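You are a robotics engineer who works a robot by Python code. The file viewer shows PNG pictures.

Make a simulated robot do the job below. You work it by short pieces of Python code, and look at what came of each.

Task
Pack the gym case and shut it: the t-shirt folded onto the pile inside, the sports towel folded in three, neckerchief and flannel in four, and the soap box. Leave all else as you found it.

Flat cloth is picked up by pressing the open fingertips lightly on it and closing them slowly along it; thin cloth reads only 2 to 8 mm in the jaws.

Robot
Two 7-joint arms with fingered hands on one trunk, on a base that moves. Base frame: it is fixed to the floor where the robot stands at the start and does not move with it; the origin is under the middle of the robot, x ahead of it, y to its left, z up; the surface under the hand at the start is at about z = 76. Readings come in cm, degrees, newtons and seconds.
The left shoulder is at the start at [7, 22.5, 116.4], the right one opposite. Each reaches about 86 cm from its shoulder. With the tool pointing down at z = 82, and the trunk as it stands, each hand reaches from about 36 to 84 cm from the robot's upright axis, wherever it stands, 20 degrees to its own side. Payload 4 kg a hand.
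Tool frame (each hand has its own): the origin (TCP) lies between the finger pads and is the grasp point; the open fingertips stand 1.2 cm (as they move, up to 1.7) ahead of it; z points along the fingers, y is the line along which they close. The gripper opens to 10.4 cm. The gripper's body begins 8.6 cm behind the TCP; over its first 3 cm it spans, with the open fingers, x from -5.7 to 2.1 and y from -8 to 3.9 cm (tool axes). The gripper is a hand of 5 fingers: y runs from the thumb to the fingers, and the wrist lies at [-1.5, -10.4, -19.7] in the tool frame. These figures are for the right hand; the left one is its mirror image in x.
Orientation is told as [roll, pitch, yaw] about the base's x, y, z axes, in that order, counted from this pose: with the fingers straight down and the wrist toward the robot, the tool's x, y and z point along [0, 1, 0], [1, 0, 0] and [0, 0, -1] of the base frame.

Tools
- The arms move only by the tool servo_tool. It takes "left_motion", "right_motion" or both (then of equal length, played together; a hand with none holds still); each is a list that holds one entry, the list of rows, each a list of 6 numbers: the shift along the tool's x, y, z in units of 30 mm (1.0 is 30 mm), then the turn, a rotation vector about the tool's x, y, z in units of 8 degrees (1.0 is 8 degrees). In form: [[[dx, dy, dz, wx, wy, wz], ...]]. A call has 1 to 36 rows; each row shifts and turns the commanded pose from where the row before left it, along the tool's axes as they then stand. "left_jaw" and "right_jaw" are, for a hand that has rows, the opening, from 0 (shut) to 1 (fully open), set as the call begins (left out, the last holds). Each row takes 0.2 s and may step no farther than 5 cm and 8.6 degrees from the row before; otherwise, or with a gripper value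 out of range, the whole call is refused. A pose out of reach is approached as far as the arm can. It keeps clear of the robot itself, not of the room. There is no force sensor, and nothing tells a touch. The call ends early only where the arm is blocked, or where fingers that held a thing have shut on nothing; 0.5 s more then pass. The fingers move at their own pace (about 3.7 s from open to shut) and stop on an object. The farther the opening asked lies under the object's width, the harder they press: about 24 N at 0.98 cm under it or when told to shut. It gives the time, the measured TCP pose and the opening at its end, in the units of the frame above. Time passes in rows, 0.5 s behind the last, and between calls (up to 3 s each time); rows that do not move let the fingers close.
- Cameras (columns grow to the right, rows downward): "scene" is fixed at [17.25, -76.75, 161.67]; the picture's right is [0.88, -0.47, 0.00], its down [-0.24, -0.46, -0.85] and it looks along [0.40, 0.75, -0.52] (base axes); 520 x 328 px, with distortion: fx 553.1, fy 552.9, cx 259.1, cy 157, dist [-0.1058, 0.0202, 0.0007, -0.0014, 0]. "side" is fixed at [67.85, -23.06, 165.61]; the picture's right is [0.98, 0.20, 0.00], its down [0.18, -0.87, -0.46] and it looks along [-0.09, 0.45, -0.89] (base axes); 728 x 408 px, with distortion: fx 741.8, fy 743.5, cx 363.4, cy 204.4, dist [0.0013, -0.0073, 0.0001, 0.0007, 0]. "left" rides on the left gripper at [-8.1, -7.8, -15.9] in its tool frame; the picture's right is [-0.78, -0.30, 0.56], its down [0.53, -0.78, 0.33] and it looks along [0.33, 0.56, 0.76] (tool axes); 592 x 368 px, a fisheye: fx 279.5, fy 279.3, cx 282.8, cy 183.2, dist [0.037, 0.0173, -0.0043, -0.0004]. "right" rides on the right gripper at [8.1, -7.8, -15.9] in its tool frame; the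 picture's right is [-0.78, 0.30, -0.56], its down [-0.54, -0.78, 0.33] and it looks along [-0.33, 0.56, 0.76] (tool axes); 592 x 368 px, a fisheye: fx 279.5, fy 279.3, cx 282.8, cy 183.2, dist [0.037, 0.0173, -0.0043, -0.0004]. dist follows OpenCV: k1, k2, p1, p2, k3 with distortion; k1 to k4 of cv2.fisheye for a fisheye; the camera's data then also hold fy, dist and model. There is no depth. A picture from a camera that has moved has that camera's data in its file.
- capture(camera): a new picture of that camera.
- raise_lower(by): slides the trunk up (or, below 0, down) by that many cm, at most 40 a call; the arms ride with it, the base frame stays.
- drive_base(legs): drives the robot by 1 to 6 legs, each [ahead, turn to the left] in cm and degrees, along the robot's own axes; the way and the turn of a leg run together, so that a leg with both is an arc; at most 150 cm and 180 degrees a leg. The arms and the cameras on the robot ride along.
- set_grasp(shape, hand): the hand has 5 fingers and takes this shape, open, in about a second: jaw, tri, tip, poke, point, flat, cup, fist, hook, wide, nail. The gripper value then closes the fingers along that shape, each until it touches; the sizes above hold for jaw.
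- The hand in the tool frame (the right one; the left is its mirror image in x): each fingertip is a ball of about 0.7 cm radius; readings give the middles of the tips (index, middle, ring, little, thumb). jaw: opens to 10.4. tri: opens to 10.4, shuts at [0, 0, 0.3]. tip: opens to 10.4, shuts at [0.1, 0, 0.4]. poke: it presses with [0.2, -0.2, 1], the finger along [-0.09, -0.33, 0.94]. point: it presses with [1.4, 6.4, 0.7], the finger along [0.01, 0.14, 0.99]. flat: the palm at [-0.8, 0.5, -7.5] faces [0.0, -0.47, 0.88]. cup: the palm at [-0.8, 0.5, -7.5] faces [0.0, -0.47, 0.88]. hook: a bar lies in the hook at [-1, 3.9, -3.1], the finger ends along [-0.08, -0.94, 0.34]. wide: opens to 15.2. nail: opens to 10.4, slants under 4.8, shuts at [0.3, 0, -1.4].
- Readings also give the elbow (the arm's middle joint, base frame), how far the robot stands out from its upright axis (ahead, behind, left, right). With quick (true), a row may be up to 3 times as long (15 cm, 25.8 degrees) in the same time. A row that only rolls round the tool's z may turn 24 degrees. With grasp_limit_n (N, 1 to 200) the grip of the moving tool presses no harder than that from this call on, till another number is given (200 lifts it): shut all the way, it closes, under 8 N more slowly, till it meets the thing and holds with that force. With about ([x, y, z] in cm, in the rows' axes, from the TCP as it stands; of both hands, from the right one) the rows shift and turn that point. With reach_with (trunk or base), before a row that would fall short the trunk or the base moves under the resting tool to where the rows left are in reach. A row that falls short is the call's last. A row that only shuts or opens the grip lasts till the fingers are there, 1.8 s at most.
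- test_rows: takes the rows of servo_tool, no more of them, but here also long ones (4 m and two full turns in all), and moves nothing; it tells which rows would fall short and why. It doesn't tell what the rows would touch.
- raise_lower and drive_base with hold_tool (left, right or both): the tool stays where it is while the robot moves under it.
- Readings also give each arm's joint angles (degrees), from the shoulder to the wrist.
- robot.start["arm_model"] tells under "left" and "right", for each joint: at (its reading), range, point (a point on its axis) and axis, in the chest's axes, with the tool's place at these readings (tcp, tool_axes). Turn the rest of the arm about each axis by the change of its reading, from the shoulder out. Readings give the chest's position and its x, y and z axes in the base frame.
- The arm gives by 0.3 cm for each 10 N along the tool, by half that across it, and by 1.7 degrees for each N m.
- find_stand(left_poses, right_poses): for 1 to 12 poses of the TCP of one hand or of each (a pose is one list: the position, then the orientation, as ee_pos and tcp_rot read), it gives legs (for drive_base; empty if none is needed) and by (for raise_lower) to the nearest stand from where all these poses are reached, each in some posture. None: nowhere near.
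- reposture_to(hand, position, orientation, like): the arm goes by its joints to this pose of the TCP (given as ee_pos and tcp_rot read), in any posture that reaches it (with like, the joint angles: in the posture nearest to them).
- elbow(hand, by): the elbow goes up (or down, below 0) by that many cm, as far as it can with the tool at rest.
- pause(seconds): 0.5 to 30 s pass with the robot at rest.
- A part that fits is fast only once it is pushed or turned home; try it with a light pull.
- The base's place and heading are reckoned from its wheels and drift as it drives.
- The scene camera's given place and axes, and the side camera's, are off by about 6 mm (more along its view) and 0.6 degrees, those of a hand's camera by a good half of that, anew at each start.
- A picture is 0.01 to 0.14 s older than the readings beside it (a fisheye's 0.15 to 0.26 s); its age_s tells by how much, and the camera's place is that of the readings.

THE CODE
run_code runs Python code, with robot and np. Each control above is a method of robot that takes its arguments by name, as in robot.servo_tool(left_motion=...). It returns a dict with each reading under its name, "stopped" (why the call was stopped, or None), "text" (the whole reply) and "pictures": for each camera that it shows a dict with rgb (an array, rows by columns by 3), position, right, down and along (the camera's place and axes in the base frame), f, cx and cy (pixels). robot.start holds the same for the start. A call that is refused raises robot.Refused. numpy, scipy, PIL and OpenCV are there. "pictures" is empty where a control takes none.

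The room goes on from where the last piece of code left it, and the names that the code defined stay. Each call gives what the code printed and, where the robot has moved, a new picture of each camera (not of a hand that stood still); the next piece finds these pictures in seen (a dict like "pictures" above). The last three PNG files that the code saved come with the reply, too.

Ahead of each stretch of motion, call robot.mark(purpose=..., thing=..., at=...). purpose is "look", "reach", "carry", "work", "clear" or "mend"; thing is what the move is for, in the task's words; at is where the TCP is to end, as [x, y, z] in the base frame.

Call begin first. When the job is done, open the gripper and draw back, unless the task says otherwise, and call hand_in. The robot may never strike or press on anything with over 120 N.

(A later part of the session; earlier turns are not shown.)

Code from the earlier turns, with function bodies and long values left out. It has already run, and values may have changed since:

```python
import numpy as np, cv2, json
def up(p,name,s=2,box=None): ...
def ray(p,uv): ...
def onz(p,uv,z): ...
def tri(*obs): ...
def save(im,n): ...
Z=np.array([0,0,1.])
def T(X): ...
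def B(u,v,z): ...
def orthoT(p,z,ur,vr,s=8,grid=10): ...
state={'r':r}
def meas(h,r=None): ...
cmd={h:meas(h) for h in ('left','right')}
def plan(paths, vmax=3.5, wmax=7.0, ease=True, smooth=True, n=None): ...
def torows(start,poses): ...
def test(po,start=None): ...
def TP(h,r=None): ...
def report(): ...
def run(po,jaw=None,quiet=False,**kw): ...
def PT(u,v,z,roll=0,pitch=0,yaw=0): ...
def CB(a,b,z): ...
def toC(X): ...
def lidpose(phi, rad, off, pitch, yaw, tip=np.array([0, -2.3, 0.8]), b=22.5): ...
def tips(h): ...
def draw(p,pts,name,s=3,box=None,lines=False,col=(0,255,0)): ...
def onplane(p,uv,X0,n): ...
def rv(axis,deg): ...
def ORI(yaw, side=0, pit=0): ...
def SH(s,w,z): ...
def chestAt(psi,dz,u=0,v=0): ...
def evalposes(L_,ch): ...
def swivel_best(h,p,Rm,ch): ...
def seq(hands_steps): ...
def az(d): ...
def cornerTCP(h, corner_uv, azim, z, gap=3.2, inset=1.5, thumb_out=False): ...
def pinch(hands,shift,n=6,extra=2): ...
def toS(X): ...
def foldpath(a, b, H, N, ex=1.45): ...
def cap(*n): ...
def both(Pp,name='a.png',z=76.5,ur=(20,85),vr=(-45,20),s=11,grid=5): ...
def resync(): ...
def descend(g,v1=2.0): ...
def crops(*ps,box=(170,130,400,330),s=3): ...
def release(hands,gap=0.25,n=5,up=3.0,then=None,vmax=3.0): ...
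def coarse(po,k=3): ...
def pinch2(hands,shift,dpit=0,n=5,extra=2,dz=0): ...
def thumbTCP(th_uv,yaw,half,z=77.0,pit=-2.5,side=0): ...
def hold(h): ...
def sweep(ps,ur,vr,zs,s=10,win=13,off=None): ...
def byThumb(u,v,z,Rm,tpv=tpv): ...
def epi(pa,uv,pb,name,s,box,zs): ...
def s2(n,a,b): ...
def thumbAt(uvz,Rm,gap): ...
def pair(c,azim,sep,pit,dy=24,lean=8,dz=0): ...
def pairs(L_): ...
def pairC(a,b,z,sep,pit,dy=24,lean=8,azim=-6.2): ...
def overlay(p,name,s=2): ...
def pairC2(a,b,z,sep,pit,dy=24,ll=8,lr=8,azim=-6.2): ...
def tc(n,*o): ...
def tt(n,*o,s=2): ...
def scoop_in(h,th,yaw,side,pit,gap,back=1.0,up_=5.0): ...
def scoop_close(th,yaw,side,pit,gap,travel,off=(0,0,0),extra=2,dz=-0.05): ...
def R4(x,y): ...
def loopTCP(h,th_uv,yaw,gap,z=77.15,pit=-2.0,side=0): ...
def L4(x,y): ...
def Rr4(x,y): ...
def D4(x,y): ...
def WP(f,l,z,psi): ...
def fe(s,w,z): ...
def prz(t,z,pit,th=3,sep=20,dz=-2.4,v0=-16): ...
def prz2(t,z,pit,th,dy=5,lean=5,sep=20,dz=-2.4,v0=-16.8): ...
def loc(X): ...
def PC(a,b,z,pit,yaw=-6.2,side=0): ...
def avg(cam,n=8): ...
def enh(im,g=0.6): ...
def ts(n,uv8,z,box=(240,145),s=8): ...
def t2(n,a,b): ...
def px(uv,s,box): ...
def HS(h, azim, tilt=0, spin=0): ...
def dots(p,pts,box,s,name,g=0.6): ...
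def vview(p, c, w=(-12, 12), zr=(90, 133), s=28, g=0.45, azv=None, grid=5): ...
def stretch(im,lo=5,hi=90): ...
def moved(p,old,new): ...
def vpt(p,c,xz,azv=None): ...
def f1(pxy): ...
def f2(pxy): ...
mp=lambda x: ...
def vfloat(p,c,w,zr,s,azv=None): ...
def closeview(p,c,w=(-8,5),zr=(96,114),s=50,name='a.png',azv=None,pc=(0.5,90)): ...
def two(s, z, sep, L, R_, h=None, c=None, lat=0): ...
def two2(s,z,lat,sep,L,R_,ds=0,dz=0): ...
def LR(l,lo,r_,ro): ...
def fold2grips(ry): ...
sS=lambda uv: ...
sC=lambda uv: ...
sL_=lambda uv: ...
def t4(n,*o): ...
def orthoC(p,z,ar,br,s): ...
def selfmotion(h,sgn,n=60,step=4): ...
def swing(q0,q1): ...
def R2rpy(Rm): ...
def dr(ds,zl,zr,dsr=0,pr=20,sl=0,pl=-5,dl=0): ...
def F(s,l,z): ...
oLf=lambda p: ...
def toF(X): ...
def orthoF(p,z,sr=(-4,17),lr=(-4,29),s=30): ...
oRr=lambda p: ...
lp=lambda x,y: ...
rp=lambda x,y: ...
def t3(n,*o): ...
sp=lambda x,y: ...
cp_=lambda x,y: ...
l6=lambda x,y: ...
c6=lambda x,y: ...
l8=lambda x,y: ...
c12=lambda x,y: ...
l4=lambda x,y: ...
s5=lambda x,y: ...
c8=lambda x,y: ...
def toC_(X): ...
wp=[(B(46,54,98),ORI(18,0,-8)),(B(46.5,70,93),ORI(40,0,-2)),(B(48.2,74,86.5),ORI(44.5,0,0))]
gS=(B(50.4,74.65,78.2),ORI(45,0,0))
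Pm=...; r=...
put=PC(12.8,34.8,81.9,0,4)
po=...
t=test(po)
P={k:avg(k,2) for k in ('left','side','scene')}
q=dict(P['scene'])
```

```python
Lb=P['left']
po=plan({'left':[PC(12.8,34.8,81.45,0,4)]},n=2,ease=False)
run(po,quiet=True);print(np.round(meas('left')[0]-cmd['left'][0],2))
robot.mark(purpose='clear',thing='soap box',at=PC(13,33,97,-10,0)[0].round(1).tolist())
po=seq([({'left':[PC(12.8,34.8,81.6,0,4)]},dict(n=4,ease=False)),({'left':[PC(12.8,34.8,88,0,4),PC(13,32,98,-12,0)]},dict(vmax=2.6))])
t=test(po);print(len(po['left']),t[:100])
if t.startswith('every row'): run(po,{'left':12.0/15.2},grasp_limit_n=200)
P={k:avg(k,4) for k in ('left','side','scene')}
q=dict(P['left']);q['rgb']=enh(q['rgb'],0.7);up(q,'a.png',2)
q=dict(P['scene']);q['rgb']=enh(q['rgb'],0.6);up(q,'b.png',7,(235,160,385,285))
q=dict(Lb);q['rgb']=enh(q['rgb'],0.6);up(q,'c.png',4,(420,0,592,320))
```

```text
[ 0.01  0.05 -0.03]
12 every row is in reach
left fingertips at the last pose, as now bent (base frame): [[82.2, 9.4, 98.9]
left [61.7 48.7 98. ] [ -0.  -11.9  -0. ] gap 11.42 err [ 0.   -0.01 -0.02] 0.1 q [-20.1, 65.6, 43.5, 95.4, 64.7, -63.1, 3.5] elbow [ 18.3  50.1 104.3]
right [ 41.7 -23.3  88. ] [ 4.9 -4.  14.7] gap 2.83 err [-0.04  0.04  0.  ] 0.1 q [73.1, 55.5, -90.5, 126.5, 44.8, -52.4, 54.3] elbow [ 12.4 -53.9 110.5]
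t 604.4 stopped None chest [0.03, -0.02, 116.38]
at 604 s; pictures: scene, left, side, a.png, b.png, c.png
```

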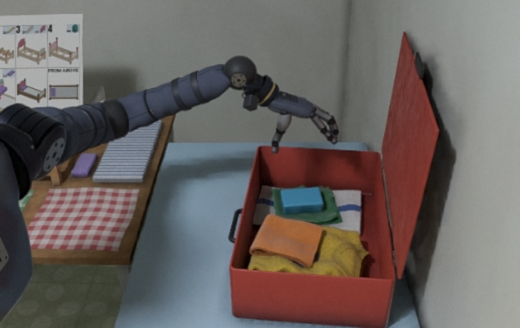

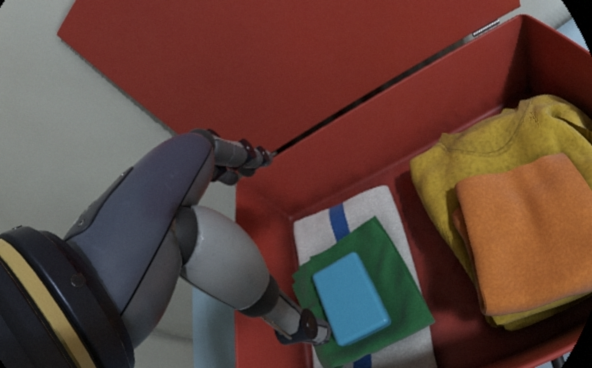

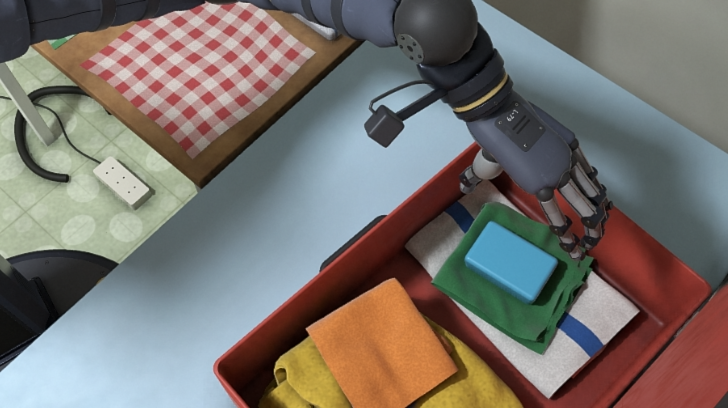

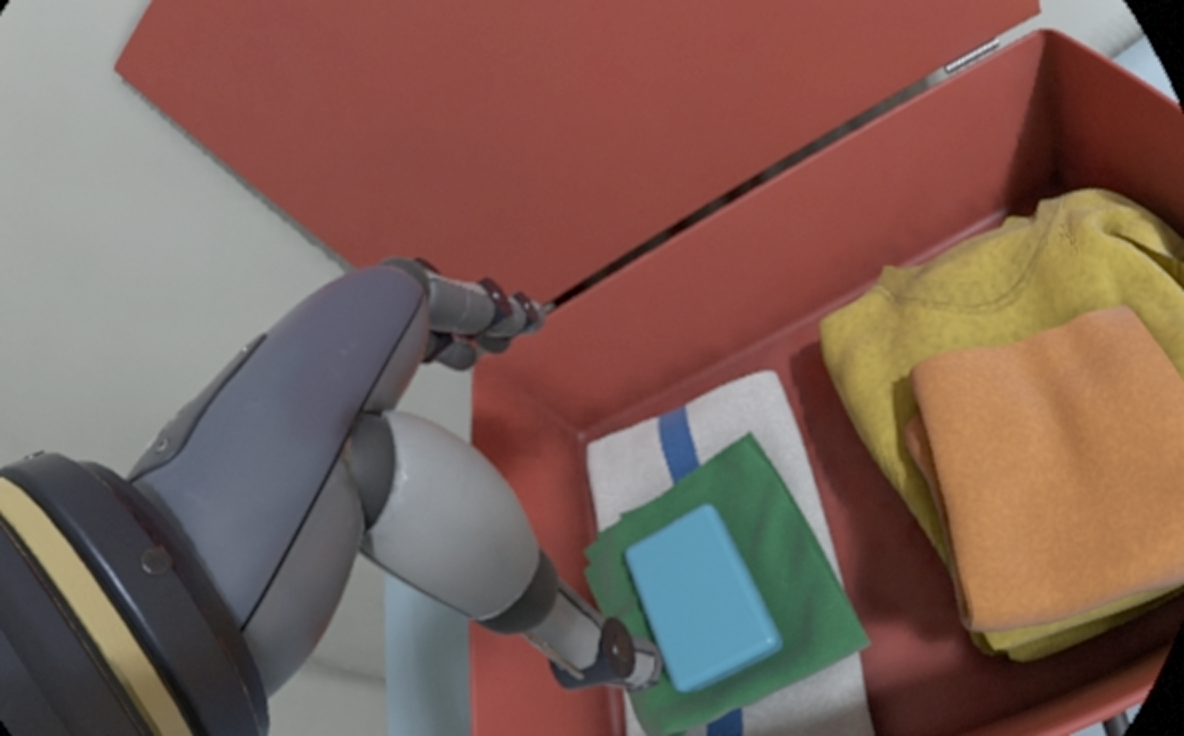

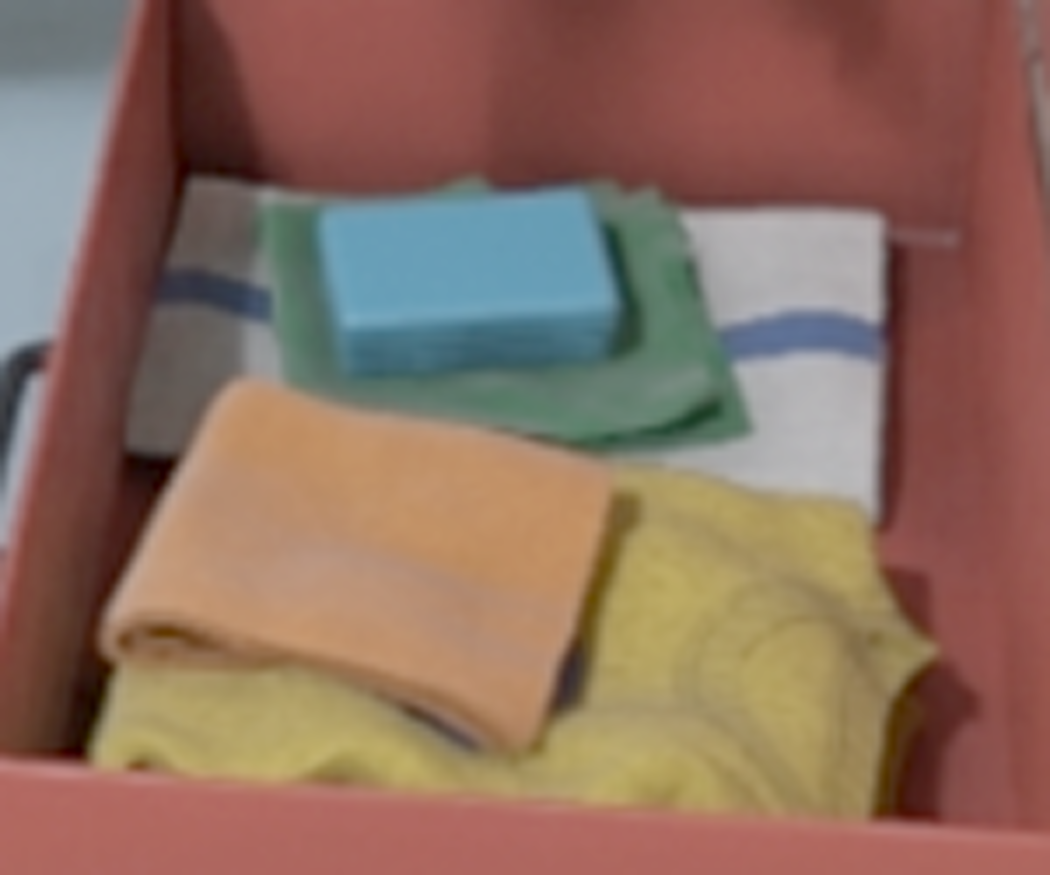

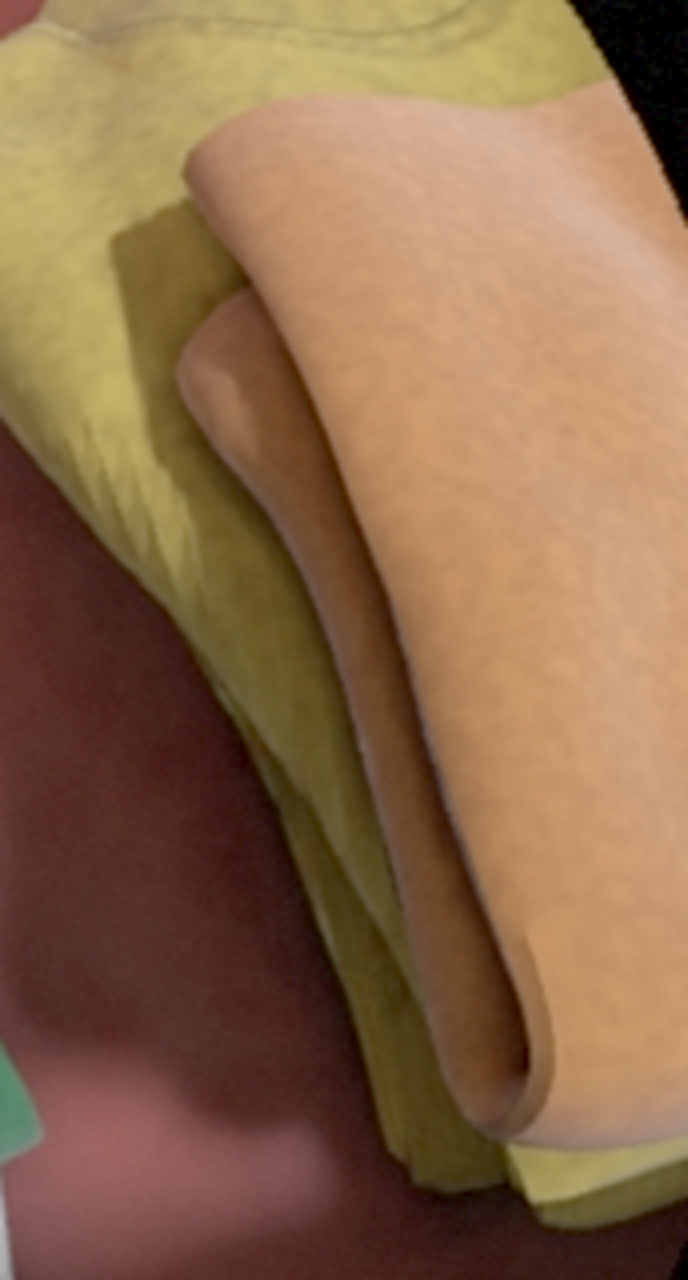

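```python
L,S,C=P['left'],P['side'],P['scene']
lb=lambda x,y:(x/4+420-0.375,y/4-0.375)
t3('F fold corner',(Lb,lb(186,170)),(S,s5(988,652)))
t3('T fold corner',(Lb,lb(178,370)),(S,s5(958,560)))
t3('F fold corner LL',(Lb,lb(186,170)),(L,(912/2,368/2)))
t3('T fold corner LL',(Lb,lb(178,370)),(L,(905/2,430/2)))
cc=avg('scene',16)
q=dict(cc);q['rgb']=enh(q['rgb'],0.55);up(q,'a.png',14,(245,235,330,280))
q=dict(cc);q['rgb']=enh(q['rgb'],0.7);up(q,'b.png',7,(370,20,480,160))
```

```text
F fold corner [17.  19.5 86. ] [0.25, 0.25]
T fold corner [15.1 20.9 84.8] [0.29, 0.29]
F fold corner LL [18.4 19.  84.8] [0.01, 0.01]
T fold corner LL [15.7 20.9 84.1] [0.01, 0.01]
at 604 s; pictures: a.png, b.png
```

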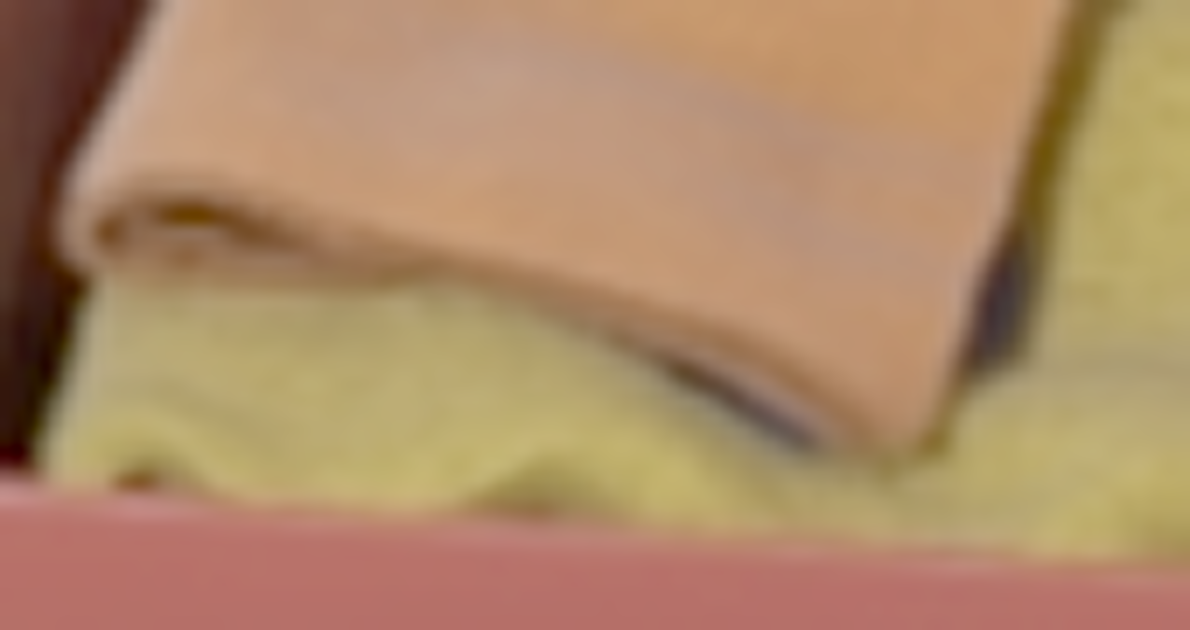

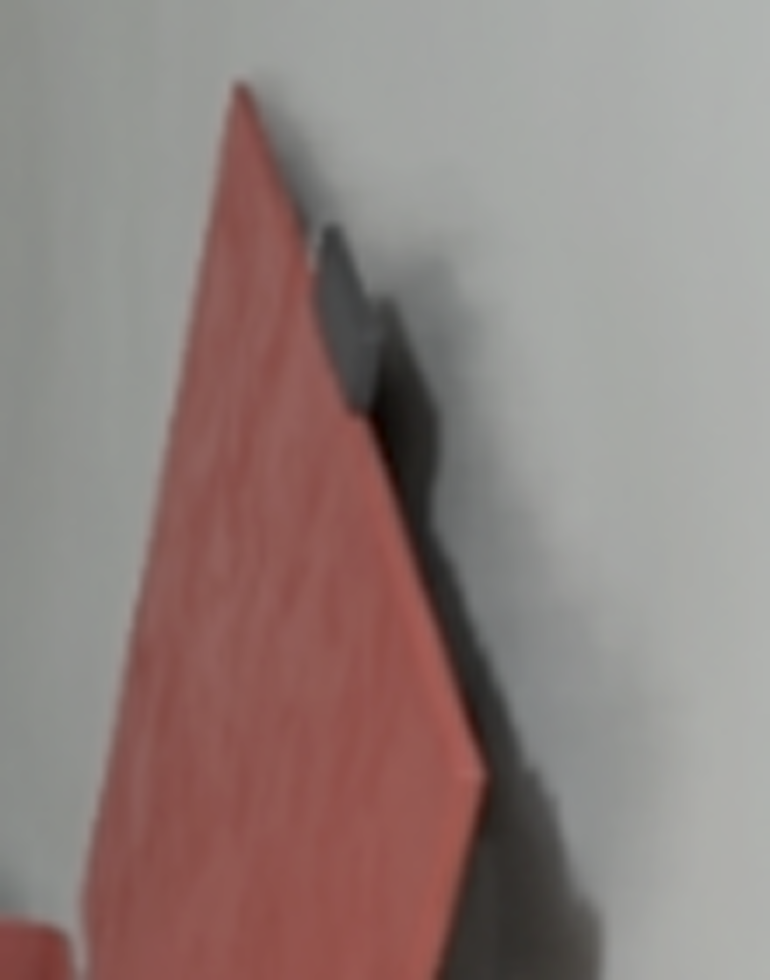

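```python
c14=lambda x,y:(x/14+245-0.46,y/14+235-0.46)
for n,uv,z in (('T end',(835,440),84.7),('T edge',(740,390),84.7),('T edge2',(640,345),85),('F corner',(912,450),85.4),('F2 corner',(870,450),85.0),('F edge',(700,322),85.8),('fold',(70,240),86),('T near',(300,285),85.2)):
    print(n,toC_(onz(cc,c14(*uv),z)))
ce=lambda x,y:(x/8+240-0.44,y/8+170-0.44)
for n,uv,z in (('Tedge',(400,700),85.2),('Tedge',(510,730),84.6),('Tend',(590,758),84.6),('F',(670,757),85.3)): print('earlier',n,toC_(onz(cc,ce(*uv),z)))
ss=avg('side',12)
save(enh(orthoC(ss,86,(-1,24),(2,27),36),0.8),'a.png')
ll=avg('left',8)
save(enh(orthoC(ll,86,(-1,24),(2,27),36),0.7),'b.png')
save(enh(orthoC(cc,85.3,(-1,24),(2,27),36),0.6),'c.png')
```

```text
T end [13.8  8.8 84.7]
T edge [12.4  9.7 84.7]
T edge2 [10.9 10.2 85. ]
F corner [14.9  7.9 85.4]
F2 corner [14.3  8.3 85. ]
F edge [11.7  9.9 85.8]
fold [ 2.4 10.3 86. ]
T near [ 5.8 10.6 85.2]
earlier Tedge [10.7 10.6 85.2]
earlier Tedge [13.5 10.4 84.6]
earlier Tend [15.6  9.6 84.6]
earlier F [17.7  9.1 85.3]
at 604 s; pictures: a.png, b.png, c.png
```

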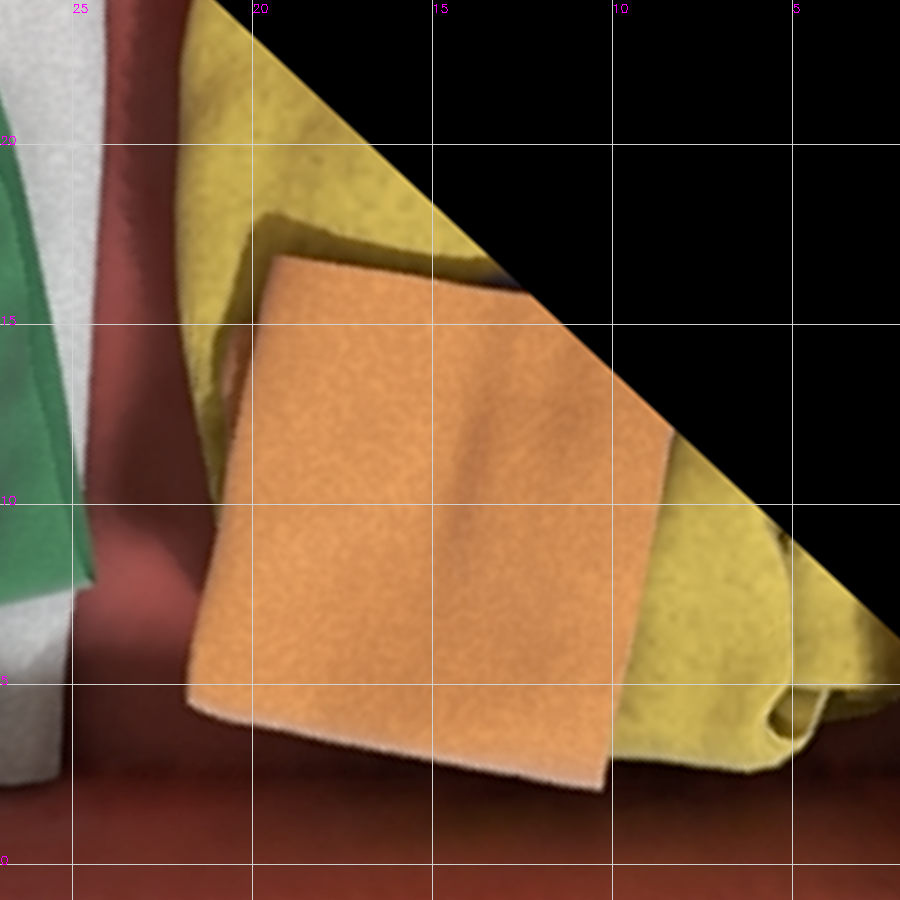

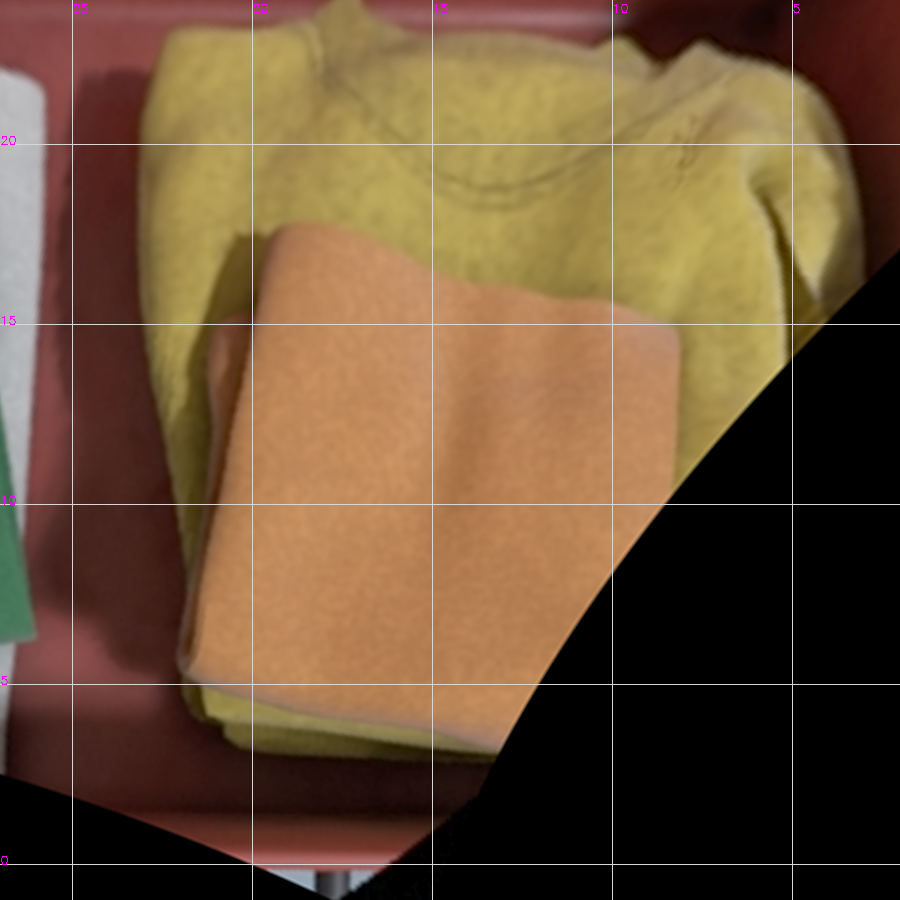

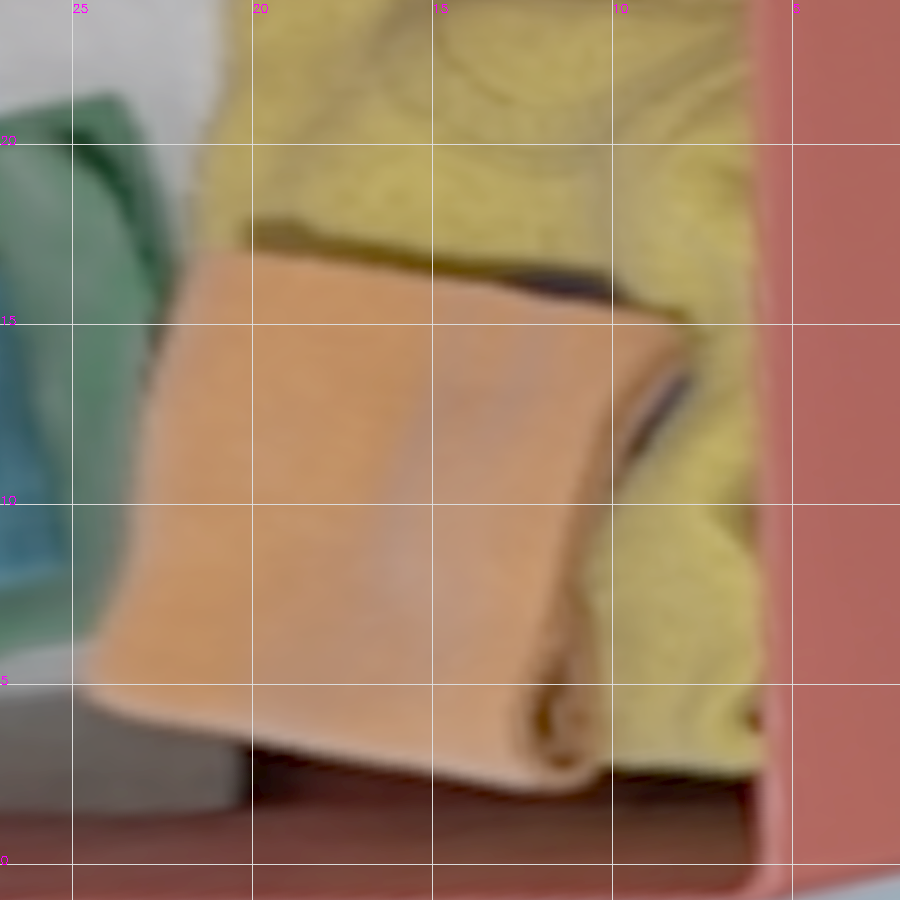

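```python
wpL=[PC(15,26,113,-27,-4),PC(25.5,20.8,127,-42,-6.2)]
po=plan({'left':wpL},vmax=3.2,wmax=6)
t=test(po);print(len(po['left']),t[:300])
if t.startswith('every row'):
    robot.mark(purpose='reach',thing='lid of the gym case',at=wpL[-1][0].round(1).tolist())
    run(po,{'left':3.6/15.2})
print(state['r']['left_fingertips'])
P={k:avg(k,5) for k in ('left','scene')}
q=dict(P['left']);q['rgb']=enh(q['rgb'],0.7);up(q,'a.png',2)
q=dict(P['scene']);q['rgb']=enh(q['rgb'],0.7);up(q,'b.png',7,(340,0,480,140))
```

```text
13 every row is in reach
left fingertips at the last pose, as now bent (base frame): [[84.9, -6.9, 131.4], [86.0, -5.5, 131.6], [86.8, -4.1, 131.8], [86.3, -1.9, 133.2], [77.0, -0.6, 122.7]]
left [ 72.9  36.2 127.1] [  0.1 -42.   -6.1] gap 3.56 err [ 0.03 -0.05  0.06] 0.2 q [-16.0, 101.5, 37.6, 90.5, 71.9, -36.2, 28.6] elbow [ 25.1  49.7 123.4]
right [ 41.7 -23.3  88. ] [ 4.9 -4.  14.7] gap 2.83 err [-0.04  0.03 -0.01] 0.1 q [73.2, 55.5, -90.5, 126.6, 44.9, -52.5, 54.3] elbow [ 12.4 -53.9 110.4]
t 607.5 stopped None chest [0.03, -0.03, 116.31]
[[-0.61, 2.48, 0.33], [1.06, 2.52, 0.42], [2.76, 2.48, -0.06], [4.17, 2.77, -1.22], [0.06, -2.62, 0.31]]
at 608 s; pictures: scene, left, side, a.png, b.png
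```

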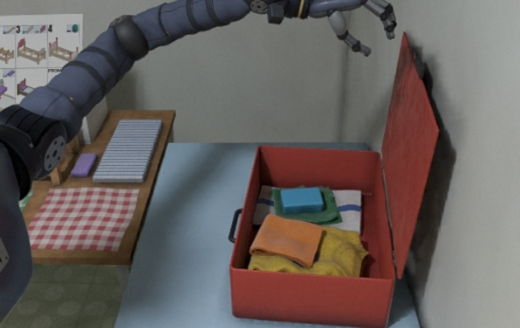

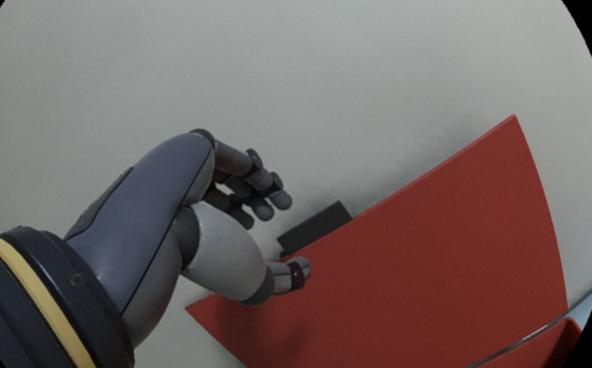

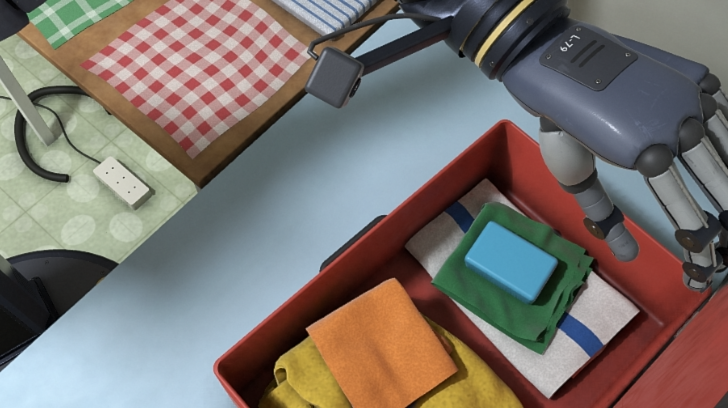

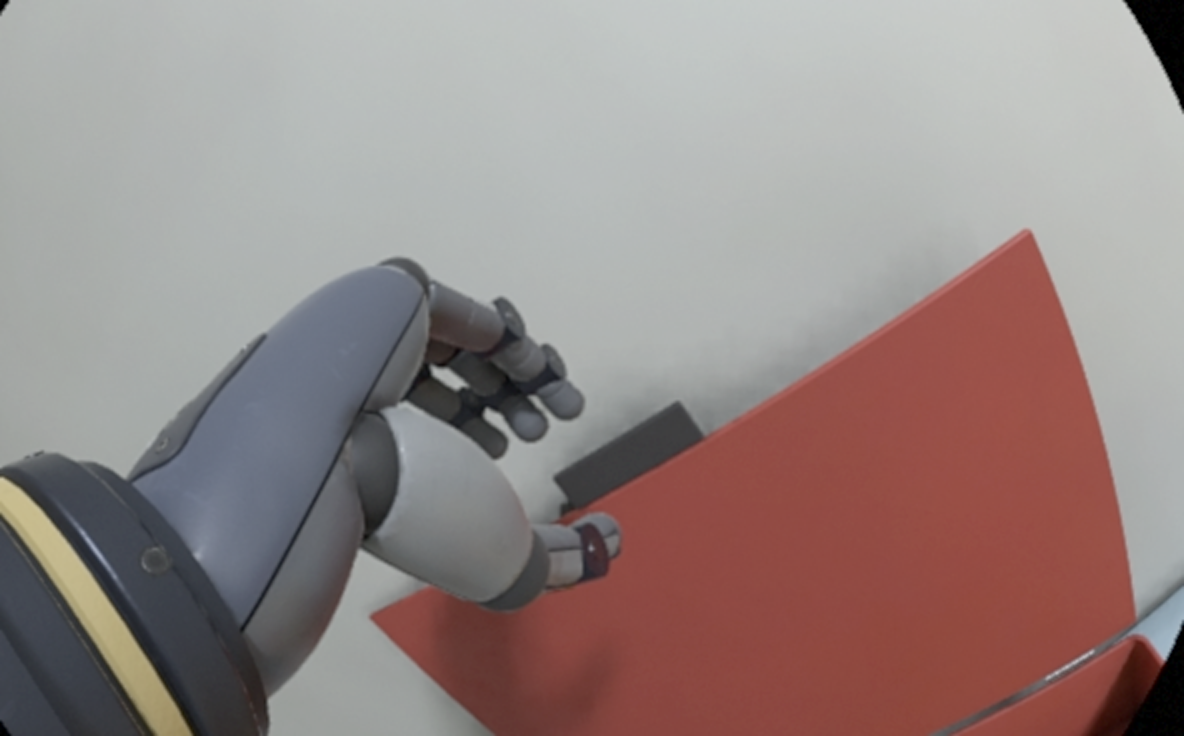

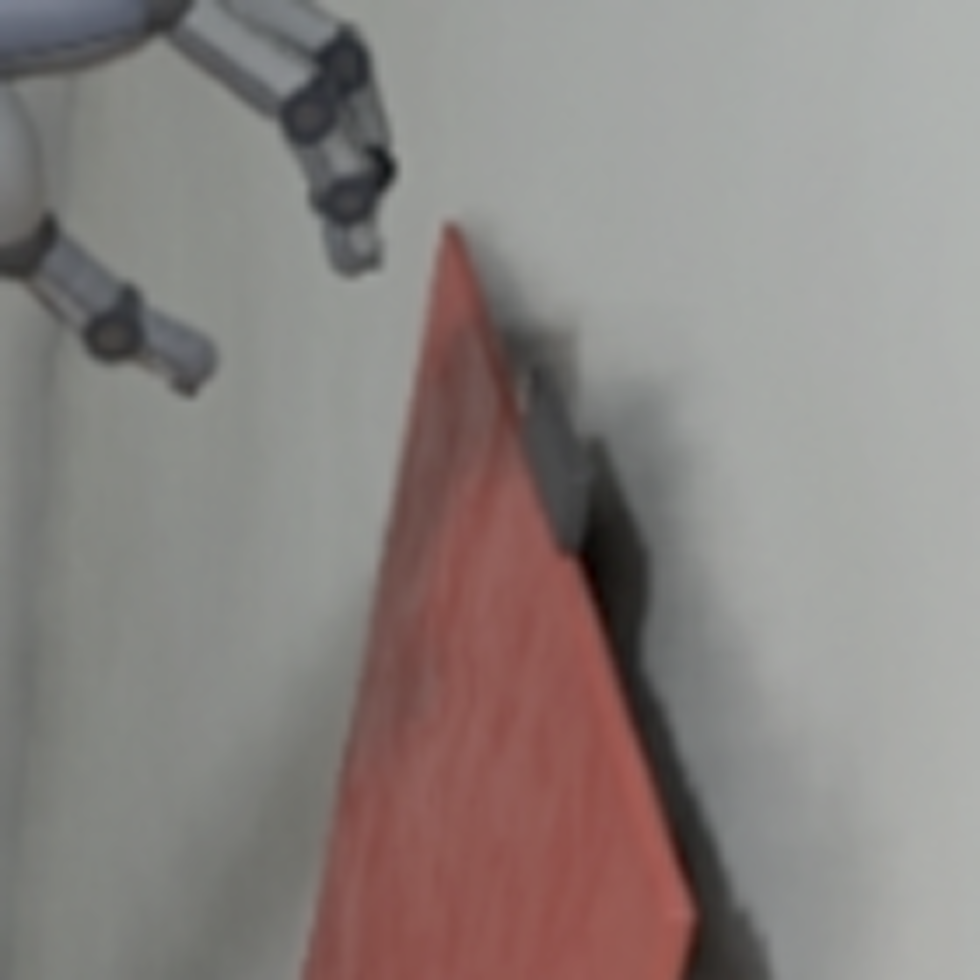

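```python
L,C=P['left'],P['scene']
c7=lambda x,y:(x/7+340-0.43,y/7-0.43)
l2=lambda x,y:(x/2-0.25,y/2-0.25)
def t4(n,*o):
    X,e=tri(*o);print(n,toC_(X),T(X),e)
t4('tab R top',(L,l2(679,401)),(C,c7(586,468)))
t4('tab L top',(L,l2(553,477)),(C,c7(530,368)))
t4('tab R root',(L,l2(706,436)),(C,c7(570,553)))
t4('lid R',(L,l2(1029,230)),(C,c7(692,912)))
t4('lid L',(L,l2(370,616)),(C,c7(450,222)))
t4('index',(L,l2(565,400)),(C,c7(352,250)));t4('thumb',(L,l2(603,535)),(C,c7(190,365)))
print([toC_(t).tolist() for t in tips('left')])
q=dict(L);q['rgb']=enh(q['rgb'],0.5);up(q,'a.png',8,(250,170,380,280))
```

```text
tab R top [ 32.6  17.9 124.8] [ 79.7  32.6 124.8] [0.44, 0.44]
tab L top [ 32.1  25.1 125. ] [ 79.9  39.8 125. ] [0.31, 0.31]
tab R root [ 32.5  17.8 122.6] [ 79.5  32.5 122.6] [0.38, 0.38]
lid R [ 32.9  -0.3 122. ] [ 78.   14.5 122. ] [0.35, 0.35]
lid L [ 32.   42.5 123.1] [ 81.7  57.1 123.1] [0.52, 0.52]
index [ 26.4  19.7 129.6] [ 73.7  35.1 129.6] [0.49, 0.49]
thumb [ 22.6  19.9 126.4] [ 69.9  35.7 126.4] [0.38, 0.38]
[[27.6, 20.1, 128.5], [27.7, 21.8, 128.4], [27.3, 23.5, 128.8], [26.8, 24.9, 129.8], [23.8, 20.8, 125.1]]
at 608 s; pictures: a.png
```

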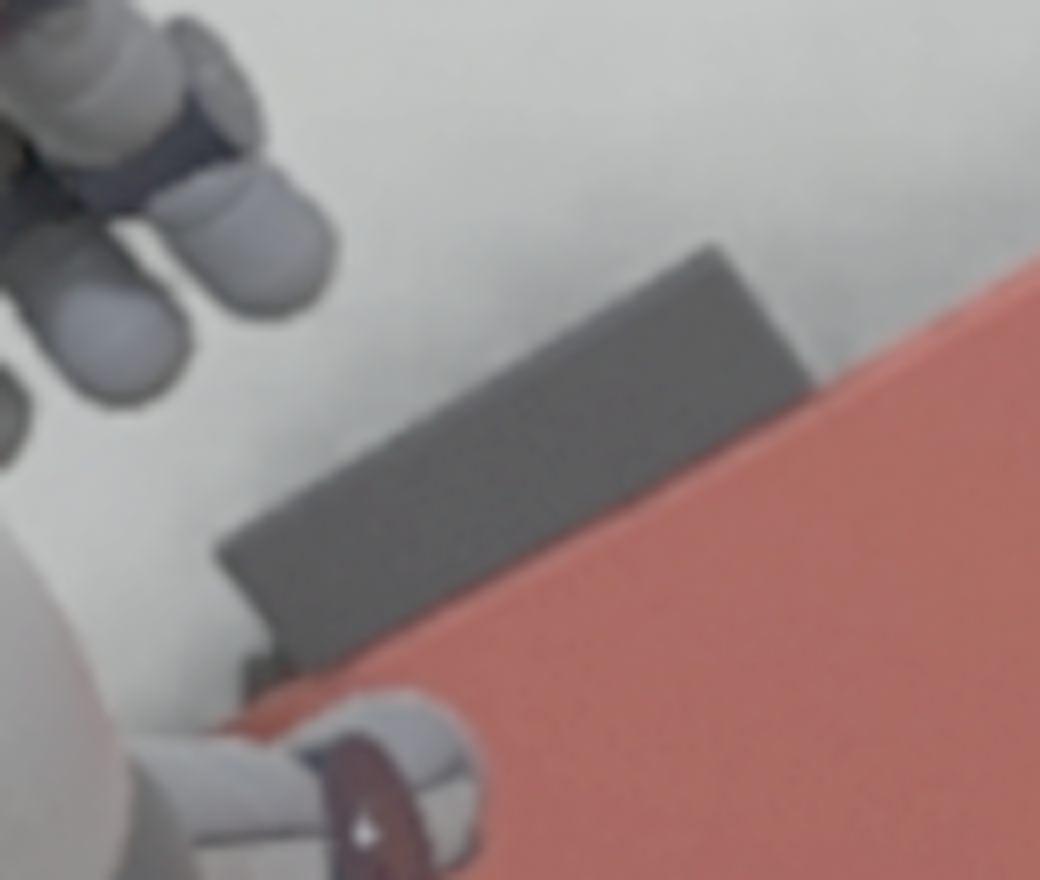

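```python
Ha,Hz=31.1,90.25;bT=20.8
def lidp(phi,rr,nn,pit,gap,b=bT):
    f=np.radians(phi);a=Ha-rr*np.cos(f)+nn*np.sin(f);z=Hz+rr*np.sin(f)+nn*np.cos(f)
    Rm=ORI(-6.2,0,pit);return (CB(a,b,z)-Rm@np.array([0,-(gap/2+0.8),0.3]),Rm)
def fing(a,z,pit,gap):
    Rm=ORI(-6.2,0,pit);return (CB(a,bT,z)-Rm@np.array([0,gap/2+0.72,0.38]),Rm)
G=1.8
phis=np.r_[np.linspace(93,8,19),5,2.8,1.2,0]
arc=[lidp(p,np.interp(p,[0,45,70,95],[32.5,32.4,31.6,30.6]),-1.25,np.interp(p,[0,45,95],[-52,-46,-42]),G) for p in phis]
pre=[fing(33.9,125.6,-42,G),fing(34.6,122.9,-42,G)]
print([toC_(p).tolist() for p,_ in pre+arc[:2]+arc[-1:]])
po=plan({'left':[pre[0]]},vmax=2.0);po['left']+=[pre[1]]+arc
print(len(po['left']),test(po)[:600])
# own-ray check of the tab's corner, with its known place along the case
o,d=ray(L,l2(679,401))
for b_ in (18.2,18.6,19): 
    s_=(b_-toC(o)[1])/(toC(o+d)[1]-toC(o)[1]);print(b_,toC_(o+d*s_))
for n,uv,b_ in (('tab L',(553,477),26.4),('lid R',(1029,230),0),('lid L',(370,616),44.8)):
    o,d=ray(L,l2(*uv));s_=(b_-toC(o)[1])/(toC(o+d)[1]-toC(o)[1]);print(n,toC_(o+d*s_))
```

```text
[[32.4, 20.8, 124.8], [33.1, 20.8, 122.1], [32.5, 20.8, 122.3], [30.0, 20.8, 122.4], [-0.6, 20.8, 90.5]]
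29 every row is in reach
left fingertips at the last pose, as now bent (base frame): [[61.2, 9.8, 92.2], [62.2, 11.2, 92.2], [62.9, 12.8, 92.5], [63.1, 14.3, 93.5], [58.9, 12.1, 88.3]]
18.2 [ 34.7  18.3 123.6]
18.6 [ 36.5  18.7 122.9]
19 [ 38.3  19.1 122.2]
tab L [ 37.8  28.1 122.4]
lid R [ 29.4   1.5 123.4]
lid L [ 36.   47.6 120.6]
at 608 s; pictures: scene, side
```

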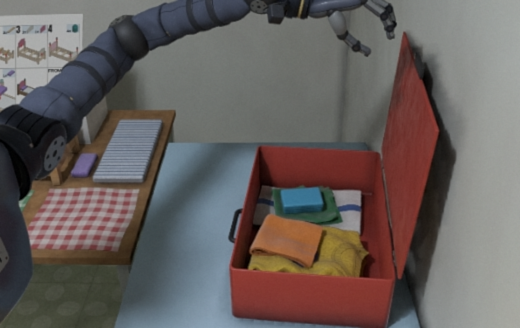

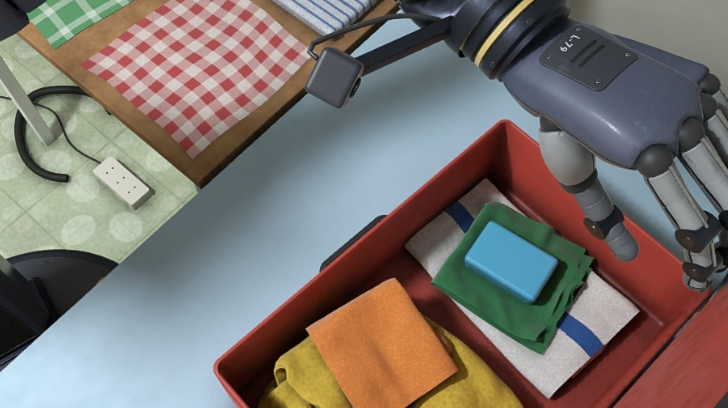

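```python
L1=L
p1=fing(33.7,125.5,-42,2.2)
po=plan({'left':[p1]},vmax=1.6)
robot.mark(purpose='reach',thing='lid of the gym case',at=p1[0].round(1).tolist())
run(po,{'left':2.2/15.2})
print([toC_(t).tolist() for t in tips('left')])
P={k:avg(k,8) for k in ('left','scene')}
q=dict(P['left']);q['rgb']=enh(q['rgb'],0.5);up(q,'a.png',6,(210,150,400,310))
q=dict(P['scene']);q['rgb']=enh(q['rgb'],0.7);up(q,'b.png',12,(375,15,455,100))
up(P['left'],'c.png',2)
```

```text
left [ 79.5  35.4 124.6] [ -0.  -42.   -6.1] gap 2.26 err [ 0.03 -0.07 -0.  ] 0.1 q [-31.3, 112.1, 38.0, 77.8, 77.0, -22.4, 30.7] elbow [ 29.   46.5 127.1]
right [ 41.7 -23.3  88. ] [ 4.9 -4.  14.7] gap 2.83 err [-0.04  0.03 -0.01] 0.1 q [73.1, 55.5, -90.5, 126.5, 44.7, -52.4, 54.4] elbow [ 12.4 -53.9 110.5]
t 609.1 stopped None chest [0.04, -0.03, 116.38]
[[33.8, 20.1, 125.4], [33.8, 21.8, 125.5], [33.5, 23.5, 125.8], [32.8, 25.1, 126.9], [30.9, 20.7, 123.0]]
at 609 s; pictures: scene, left, side, a.png, b.png, c.png
```

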